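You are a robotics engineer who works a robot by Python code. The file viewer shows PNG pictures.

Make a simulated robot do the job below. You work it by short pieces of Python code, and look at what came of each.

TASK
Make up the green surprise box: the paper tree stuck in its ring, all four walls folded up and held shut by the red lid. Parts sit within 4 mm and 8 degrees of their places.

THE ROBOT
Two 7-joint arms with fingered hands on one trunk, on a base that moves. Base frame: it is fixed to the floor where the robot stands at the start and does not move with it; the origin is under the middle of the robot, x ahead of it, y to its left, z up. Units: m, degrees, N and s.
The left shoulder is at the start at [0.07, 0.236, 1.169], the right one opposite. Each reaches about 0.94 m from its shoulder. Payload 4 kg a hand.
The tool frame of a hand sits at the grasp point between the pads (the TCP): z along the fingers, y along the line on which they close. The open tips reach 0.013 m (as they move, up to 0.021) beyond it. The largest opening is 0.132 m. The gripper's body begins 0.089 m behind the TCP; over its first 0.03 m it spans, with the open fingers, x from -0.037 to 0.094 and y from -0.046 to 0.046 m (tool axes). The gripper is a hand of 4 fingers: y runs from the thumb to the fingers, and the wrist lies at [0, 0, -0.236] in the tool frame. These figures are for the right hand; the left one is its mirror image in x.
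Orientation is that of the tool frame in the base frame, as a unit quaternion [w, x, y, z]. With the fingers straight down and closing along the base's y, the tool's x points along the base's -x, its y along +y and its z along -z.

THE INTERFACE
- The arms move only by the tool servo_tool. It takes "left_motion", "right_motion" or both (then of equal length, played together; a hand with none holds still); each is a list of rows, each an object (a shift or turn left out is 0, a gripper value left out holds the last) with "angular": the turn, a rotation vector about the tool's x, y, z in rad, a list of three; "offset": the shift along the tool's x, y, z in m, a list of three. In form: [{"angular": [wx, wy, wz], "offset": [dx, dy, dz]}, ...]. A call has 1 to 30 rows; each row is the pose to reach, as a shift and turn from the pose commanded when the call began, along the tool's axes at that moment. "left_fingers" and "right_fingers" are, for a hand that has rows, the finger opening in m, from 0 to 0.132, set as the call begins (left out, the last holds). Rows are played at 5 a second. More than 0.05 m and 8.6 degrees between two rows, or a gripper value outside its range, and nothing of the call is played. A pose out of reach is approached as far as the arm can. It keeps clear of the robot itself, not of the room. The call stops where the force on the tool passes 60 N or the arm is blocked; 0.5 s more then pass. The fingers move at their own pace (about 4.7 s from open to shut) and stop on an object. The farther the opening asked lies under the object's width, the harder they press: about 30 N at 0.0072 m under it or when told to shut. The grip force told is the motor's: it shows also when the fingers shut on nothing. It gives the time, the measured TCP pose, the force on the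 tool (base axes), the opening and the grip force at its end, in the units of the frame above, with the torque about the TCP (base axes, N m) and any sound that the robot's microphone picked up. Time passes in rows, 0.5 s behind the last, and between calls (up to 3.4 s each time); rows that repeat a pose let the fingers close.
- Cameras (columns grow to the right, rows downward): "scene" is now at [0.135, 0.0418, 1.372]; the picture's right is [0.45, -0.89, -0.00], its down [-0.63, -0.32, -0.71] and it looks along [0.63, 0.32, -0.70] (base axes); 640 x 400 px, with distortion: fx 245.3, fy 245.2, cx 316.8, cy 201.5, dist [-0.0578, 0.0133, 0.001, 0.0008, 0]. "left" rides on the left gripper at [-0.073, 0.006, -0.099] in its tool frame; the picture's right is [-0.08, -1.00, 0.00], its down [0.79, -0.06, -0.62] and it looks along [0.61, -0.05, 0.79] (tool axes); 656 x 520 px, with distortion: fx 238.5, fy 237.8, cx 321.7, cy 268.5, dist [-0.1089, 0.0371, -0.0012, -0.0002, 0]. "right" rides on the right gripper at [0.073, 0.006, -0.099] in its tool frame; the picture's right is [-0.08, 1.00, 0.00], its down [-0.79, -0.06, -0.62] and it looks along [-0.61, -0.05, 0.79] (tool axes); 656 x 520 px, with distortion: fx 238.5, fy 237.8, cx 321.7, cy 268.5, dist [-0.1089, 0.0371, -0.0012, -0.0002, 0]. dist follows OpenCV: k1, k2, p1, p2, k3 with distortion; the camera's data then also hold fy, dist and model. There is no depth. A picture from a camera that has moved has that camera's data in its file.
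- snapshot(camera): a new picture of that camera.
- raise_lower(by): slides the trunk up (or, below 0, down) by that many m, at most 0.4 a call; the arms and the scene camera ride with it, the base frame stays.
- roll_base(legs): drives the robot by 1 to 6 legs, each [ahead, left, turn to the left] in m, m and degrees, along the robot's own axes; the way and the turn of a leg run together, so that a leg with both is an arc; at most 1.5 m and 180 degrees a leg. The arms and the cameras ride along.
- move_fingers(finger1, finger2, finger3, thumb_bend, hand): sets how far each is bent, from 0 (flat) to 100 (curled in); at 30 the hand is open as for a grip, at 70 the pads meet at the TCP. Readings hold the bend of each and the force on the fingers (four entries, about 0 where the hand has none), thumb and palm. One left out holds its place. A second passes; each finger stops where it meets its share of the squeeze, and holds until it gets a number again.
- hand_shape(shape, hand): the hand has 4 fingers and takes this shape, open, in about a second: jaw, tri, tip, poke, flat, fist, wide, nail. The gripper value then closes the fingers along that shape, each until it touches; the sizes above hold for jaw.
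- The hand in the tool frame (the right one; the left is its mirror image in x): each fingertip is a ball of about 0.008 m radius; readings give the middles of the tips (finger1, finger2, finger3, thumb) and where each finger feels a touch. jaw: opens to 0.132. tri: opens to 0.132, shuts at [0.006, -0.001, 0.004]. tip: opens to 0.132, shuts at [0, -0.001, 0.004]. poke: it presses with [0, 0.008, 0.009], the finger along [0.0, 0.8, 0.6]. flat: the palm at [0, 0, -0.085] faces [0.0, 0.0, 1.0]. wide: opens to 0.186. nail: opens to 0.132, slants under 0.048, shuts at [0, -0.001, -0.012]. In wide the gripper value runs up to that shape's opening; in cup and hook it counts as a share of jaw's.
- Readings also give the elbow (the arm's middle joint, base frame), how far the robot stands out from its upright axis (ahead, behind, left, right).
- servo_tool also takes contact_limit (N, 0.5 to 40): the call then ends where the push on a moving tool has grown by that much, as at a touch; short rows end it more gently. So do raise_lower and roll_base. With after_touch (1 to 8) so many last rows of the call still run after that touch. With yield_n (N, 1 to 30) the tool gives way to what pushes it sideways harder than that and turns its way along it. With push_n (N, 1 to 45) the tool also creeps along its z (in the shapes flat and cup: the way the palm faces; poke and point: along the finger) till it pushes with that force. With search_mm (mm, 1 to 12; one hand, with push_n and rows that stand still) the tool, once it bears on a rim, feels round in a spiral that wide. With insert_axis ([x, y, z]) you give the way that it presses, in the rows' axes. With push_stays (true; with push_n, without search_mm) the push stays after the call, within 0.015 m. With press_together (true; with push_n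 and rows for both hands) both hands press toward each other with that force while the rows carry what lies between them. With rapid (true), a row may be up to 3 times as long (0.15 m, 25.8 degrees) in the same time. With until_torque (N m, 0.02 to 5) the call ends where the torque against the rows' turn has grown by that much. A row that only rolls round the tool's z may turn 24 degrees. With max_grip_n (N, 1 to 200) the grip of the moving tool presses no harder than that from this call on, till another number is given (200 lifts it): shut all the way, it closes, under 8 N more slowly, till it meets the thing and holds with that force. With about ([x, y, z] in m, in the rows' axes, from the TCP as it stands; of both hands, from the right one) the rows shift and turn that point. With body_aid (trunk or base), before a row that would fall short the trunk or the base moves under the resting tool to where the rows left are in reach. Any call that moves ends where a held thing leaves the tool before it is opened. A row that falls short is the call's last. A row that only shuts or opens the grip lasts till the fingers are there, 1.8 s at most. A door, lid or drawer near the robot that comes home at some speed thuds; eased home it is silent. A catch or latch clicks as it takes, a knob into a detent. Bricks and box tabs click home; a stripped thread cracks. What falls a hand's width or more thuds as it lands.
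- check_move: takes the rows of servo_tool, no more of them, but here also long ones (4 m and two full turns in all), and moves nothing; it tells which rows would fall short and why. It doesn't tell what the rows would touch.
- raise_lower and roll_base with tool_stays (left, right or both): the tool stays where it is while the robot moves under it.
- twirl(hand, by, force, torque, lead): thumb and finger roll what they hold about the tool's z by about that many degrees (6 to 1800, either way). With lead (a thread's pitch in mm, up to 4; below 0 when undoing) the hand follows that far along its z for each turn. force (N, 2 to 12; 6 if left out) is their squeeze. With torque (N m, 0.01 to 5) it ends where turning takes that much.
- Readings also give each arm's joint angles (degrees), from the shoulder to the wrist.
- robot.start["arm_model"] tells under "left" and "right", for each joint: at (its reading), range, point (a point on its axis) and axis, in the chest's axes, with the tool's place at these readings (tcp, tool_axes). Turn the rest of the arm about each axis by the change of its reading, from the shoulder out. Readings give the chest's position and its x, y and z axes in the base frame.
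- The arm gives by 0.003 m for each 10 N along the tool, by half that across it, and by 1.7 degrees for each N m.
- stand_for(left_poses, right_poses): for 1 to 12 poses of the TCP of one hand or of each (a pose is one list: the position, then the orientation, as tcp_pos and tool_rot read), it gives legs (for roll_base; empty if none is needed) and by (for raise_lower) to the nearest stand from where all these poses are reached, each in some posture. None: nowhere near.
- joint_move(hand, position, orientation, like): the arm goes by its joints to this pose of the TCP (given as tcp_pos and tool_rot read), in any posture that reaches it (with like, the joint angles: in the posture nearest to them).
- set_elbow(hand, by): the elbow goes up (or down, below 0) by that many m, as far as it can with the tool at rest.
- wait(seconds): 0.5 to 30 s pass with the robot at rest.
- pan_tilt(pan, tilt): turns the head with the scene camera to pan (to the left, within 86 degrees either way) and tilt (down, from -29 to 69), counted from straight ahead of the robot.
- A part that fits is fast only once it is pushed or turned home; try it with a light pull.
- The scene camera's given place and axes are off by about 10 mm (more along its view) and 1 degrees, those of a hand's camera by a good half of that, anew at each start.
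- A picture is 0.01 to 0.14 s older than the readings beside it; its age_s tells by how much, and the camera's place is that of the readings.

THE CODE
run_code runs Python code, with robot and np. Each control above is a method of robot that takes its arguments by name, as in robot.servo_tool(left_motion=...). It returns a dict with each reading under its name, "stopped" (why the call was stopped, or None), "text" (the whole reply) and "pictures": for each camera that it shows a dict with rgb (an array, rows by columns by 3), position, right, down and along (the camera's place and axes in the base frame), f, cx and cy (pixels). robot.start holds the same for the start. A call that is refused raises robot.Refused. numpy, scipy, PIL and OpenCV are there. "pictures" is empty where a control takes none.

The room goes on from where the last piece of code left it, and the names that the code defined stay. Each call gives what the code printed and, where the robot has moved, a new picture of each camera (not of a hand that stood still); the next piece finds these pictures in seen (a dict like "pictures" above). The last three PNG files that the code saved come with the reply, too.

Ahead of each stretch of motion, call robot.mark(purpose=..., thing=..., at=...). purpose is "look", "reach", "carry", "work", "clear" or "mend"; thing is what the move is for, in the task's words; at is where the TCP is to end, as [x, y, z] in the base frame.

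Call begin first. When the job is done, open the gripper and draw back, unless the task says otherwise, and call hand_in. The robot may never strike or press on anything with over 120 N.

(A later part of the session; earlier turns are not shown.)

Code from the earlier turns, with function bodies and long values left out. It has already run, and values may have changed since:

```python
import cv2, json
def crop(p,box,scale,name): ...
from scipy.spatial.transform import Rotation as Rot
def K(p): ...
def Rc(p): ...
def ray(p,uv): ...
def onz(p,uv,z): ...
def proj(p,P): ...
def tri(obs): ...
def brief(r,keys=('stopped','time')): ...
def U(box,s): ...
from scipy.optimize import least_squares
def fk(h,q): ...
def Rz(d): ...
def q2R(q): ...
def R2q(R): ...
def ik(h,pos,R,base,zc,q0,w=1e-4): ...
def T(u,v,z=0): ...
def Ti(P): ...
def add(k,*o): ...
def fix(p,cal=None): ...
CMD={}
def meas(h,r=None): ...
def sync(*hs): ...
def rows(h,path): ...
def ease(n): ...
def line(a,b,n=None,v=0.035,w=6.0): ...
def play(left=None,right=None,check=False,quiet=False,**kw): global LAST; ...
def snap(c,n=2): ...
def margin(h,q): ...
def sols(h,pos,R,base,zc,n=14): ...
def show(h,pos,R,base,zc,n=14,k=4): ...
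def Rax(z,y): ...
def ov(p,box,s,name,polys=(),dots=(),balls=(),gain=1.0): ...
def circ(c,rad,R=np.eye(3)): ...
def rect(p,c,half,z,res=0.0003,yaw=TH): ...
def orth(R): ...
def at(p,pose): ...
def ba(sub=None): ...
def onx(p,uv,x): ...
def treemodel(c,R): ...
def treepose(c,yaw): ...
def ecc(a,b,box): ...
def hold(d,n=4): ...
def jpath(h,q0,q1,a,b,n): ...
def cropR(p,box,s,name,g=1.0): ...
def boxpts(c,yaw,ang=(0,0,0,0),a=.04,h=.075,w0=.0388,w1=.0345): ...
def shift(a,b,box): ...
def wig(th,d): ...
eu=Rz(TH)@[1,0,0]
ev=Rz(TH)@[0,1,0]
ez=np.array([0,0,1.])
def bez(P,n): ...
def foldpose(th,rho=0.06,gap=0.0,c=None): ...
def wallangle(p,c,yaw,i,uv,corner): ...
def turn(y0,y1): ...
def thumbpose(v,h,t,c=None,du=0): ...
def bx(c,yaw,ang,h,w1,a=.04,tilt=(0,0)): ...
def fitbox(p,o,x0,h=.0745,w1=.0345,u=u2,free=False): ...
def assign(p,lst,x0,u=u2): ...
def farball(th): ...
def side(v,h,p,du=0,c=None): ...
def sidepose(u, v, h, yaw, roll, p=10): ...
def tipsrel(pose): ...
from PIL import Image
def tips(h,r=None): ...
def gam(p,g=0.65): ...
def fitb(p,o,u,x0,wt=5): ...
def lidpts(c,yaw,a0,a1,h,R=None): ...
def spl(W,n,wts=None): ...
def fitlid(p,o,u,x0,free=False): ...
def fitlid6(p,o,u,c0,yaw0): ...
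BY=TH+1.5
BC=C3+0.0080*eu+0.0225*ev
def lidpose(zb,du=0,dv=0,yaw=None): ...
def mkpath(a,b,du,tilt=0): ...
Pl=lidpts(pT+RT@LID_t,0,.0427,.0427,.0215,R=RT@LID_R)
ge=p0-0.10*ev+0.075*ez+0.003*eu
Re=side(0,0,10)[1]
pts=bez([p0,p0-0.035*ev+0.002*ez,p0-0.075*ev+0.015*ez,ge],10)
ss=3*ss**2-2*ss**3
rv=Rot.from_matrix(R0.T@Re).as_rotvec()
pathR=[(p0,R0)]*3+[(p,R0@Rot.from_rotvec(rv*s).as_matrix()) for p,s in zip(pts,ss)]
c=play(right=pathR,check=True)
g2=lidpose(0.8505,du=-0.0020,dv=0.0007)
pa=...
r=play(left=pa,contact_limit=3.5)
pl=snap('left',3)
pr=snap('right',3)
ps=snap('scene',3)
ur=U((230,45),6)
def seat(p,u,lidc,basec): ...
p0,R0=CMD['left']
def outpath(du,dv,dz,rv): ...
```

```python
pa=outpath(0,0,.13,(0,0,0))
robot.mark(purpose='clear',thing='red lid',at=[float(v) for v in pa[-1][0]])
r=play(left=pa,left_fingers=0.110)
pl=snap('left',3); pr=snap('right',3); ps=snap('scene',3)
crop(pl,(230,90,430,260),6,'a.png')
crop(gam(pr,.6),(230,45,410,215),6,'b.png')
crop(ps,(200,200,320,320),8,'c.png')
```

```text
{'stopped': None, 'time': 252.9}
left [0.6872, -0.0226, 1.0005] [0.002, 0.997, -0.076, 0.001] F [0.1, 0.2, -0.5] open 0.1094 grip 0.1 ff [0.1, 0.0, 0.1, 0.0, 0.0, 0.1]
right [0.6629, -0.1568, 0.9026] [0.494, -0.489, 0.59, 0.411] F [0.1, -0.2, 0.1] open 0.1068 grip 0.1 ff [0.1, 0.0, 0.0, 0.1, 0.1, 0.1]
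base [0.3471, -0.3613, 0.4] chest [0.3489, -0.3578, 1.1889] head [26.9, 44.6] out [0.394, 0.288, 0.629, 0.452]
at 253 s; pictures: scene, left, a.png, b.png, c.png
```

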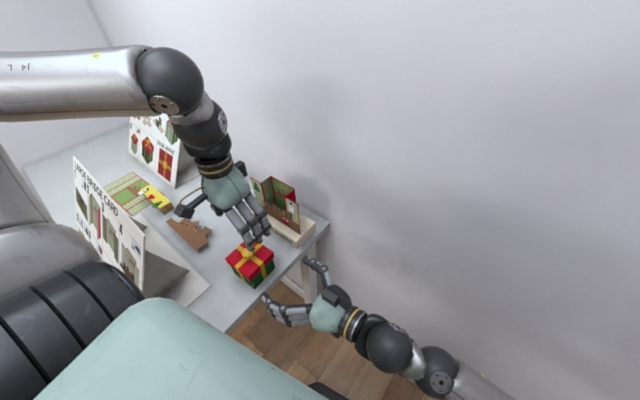

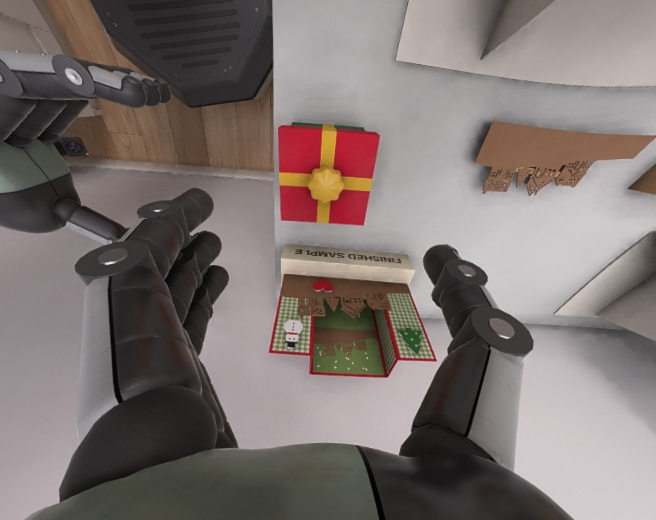

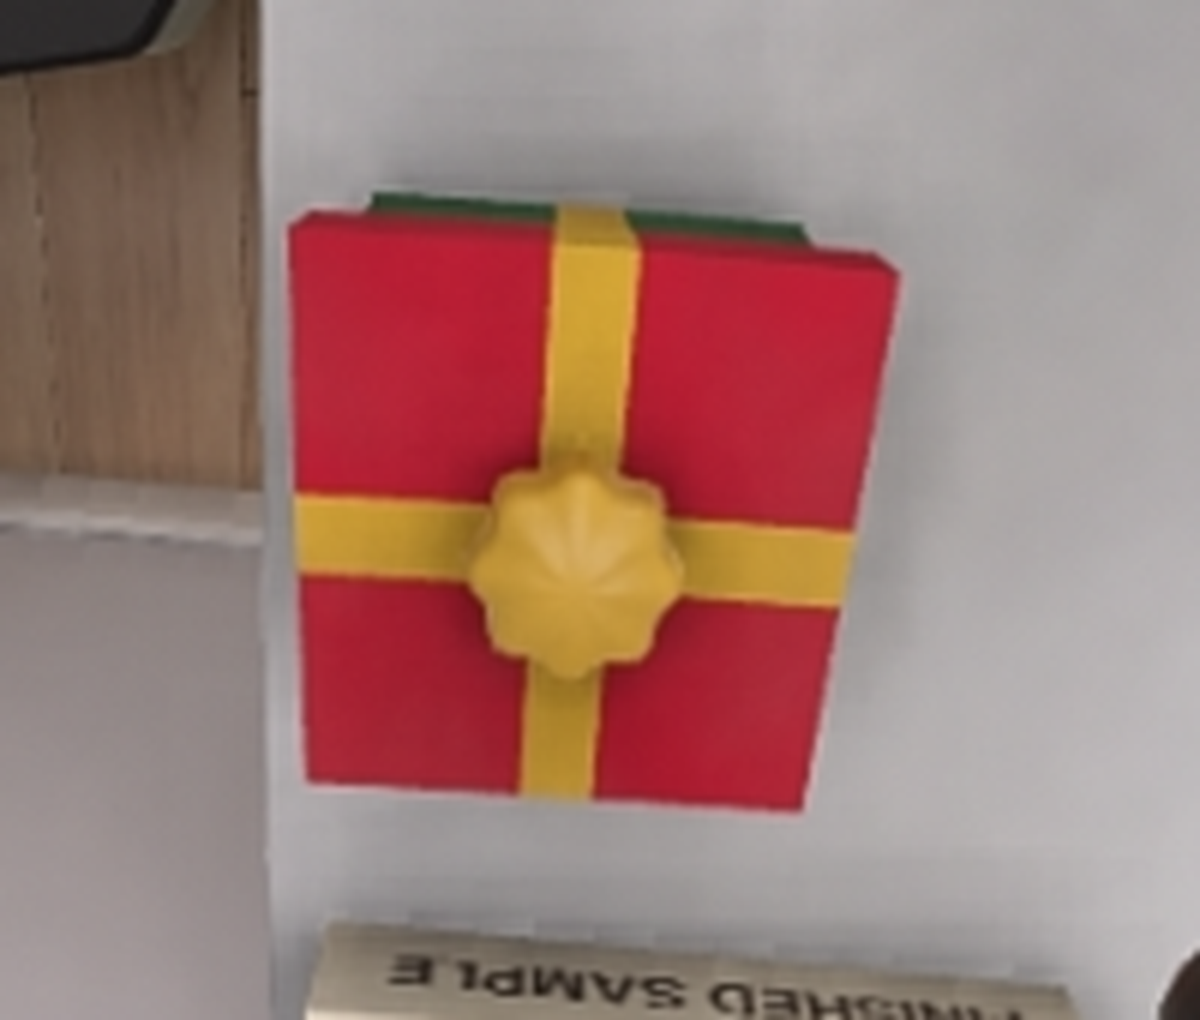

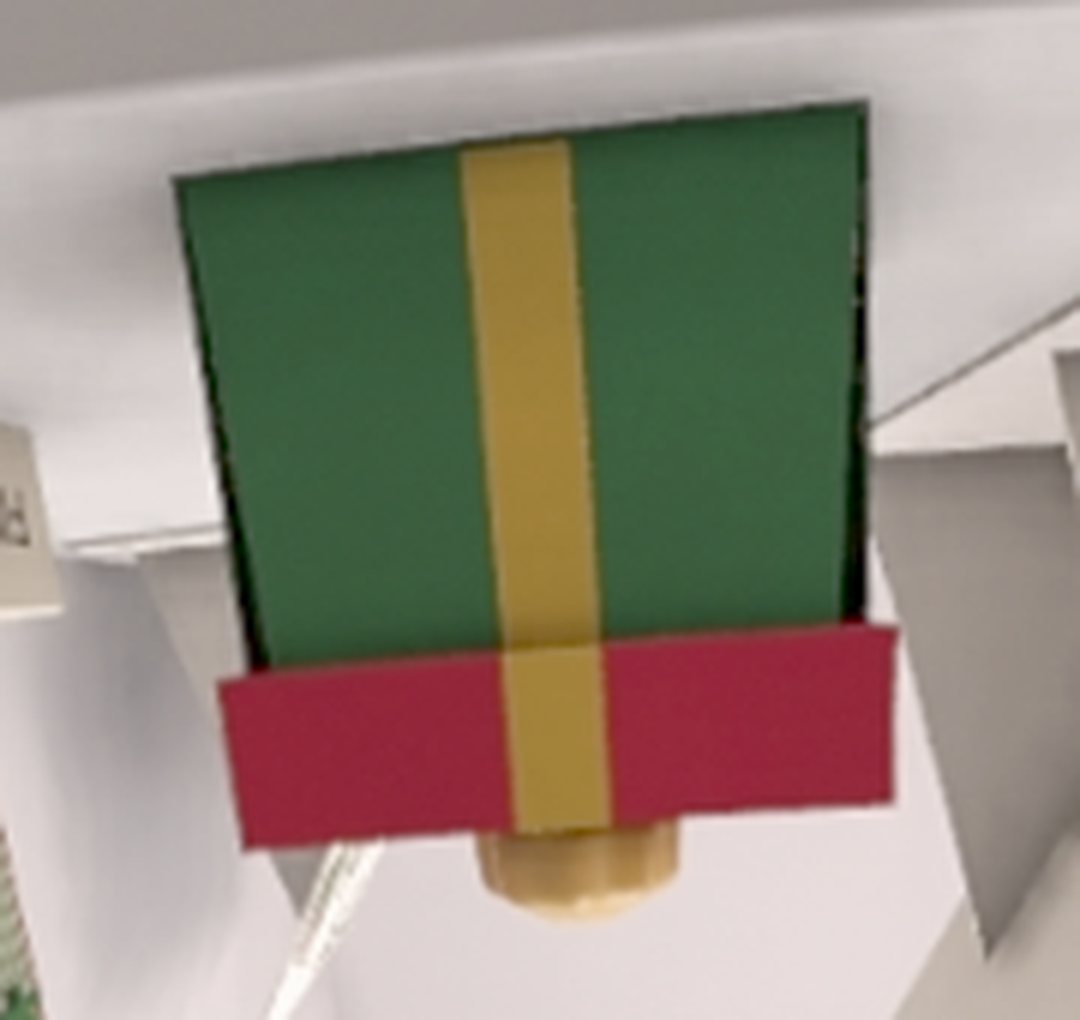

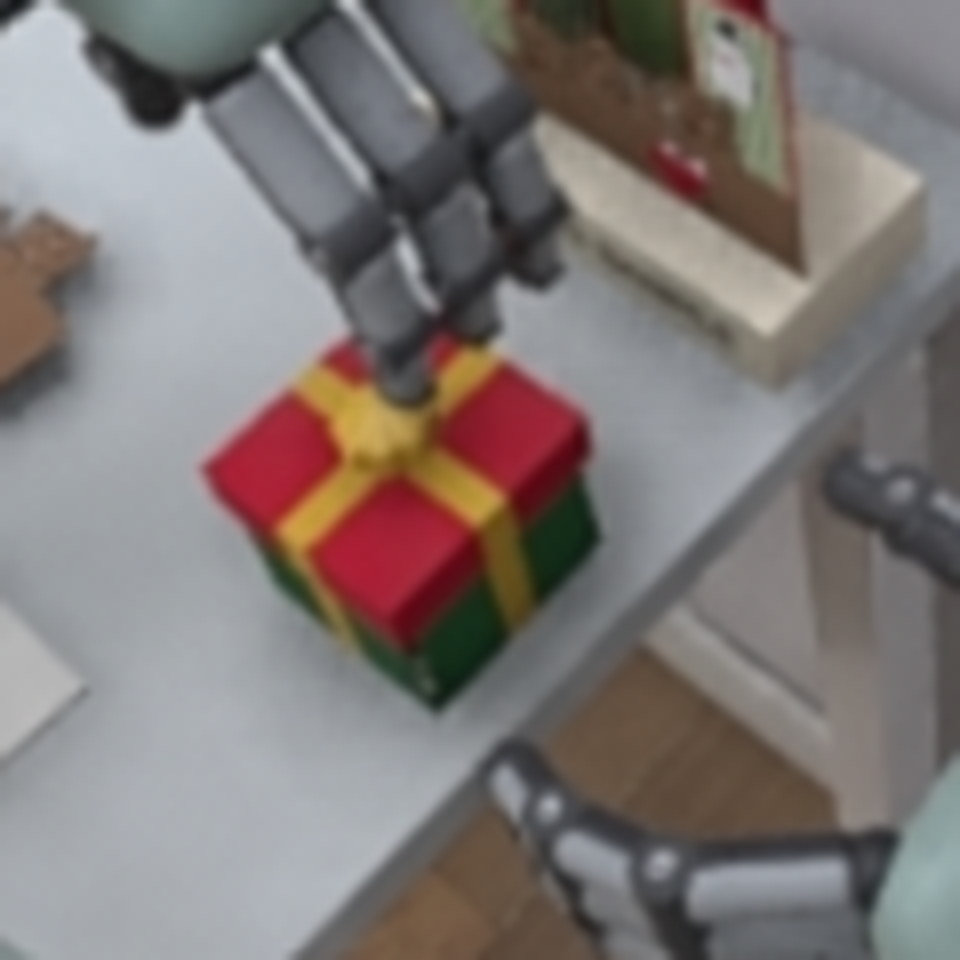

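```python
prA=pr
LAST=robot.wait(seconds=3)
pr=snap('right',3);pl=snap('left',3)
a=cv2.cvtColor(prA['rgb'][140:200,255:390],cv2.COLOR_RGB2GRAY).astype('f4');b=cv2.cvtColor(pr['rgb'][140:200,255:390],cv2.COLOR_RGB2GRAY).astype('f4')
print('lid shift px',cv2.phaseCorrelate(a,b))
uf=U((230,90),6)
c_,R_=fitlid6(at(pl,CMD['left']),{(1,0):(288,224),(1,3):(902,272),(1,1):(306,781),(1,2):(803,812),(0,0):(310,209),(0,3):(877,253)},uf,np.r_[BC[:2],.854],BY)
for v in ((372,190),(803,225)): print('foot corner in lid frame',((onz(fix(at(pl,CMD['left'])),uf(*v),.8004)-c_)@Rz(BY)*1000).round(1))
Image.fromarray(gam(pr,.6)['rgb'][45:215,230:410][::-1,::-1]).resize((900,850),Image.LANCZOS).save('a.png')
```

```text
lid shift px ((0.42878400921797777, 0.06638768433299091), 0.9787591121814869)
[ 0.6872 -0.0195  0.8573] [ 0.   -0.03  0.2 ] [ 0.   0.2  0.   0.1 -0.   0.1  0.   0.3  0.3 -0.2 -0.3 -0.3]
foot corner in lid frame [-39.8 -40.3 -56.9]
foot corner in lid frame [-39.8  39.7 -56.9]
at 256 s; pictures: scene, a.png
```

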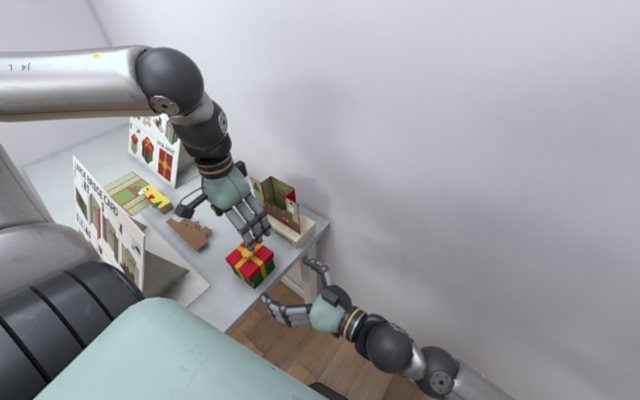

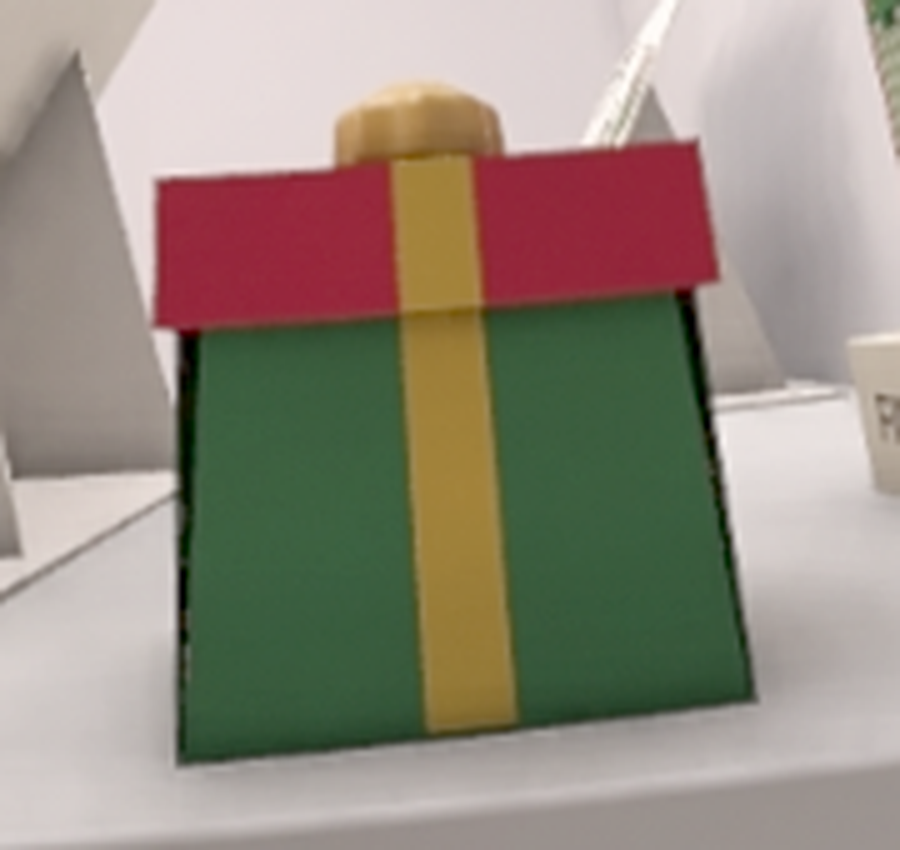

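Request:
hand_in()

```text
Handed in.
```

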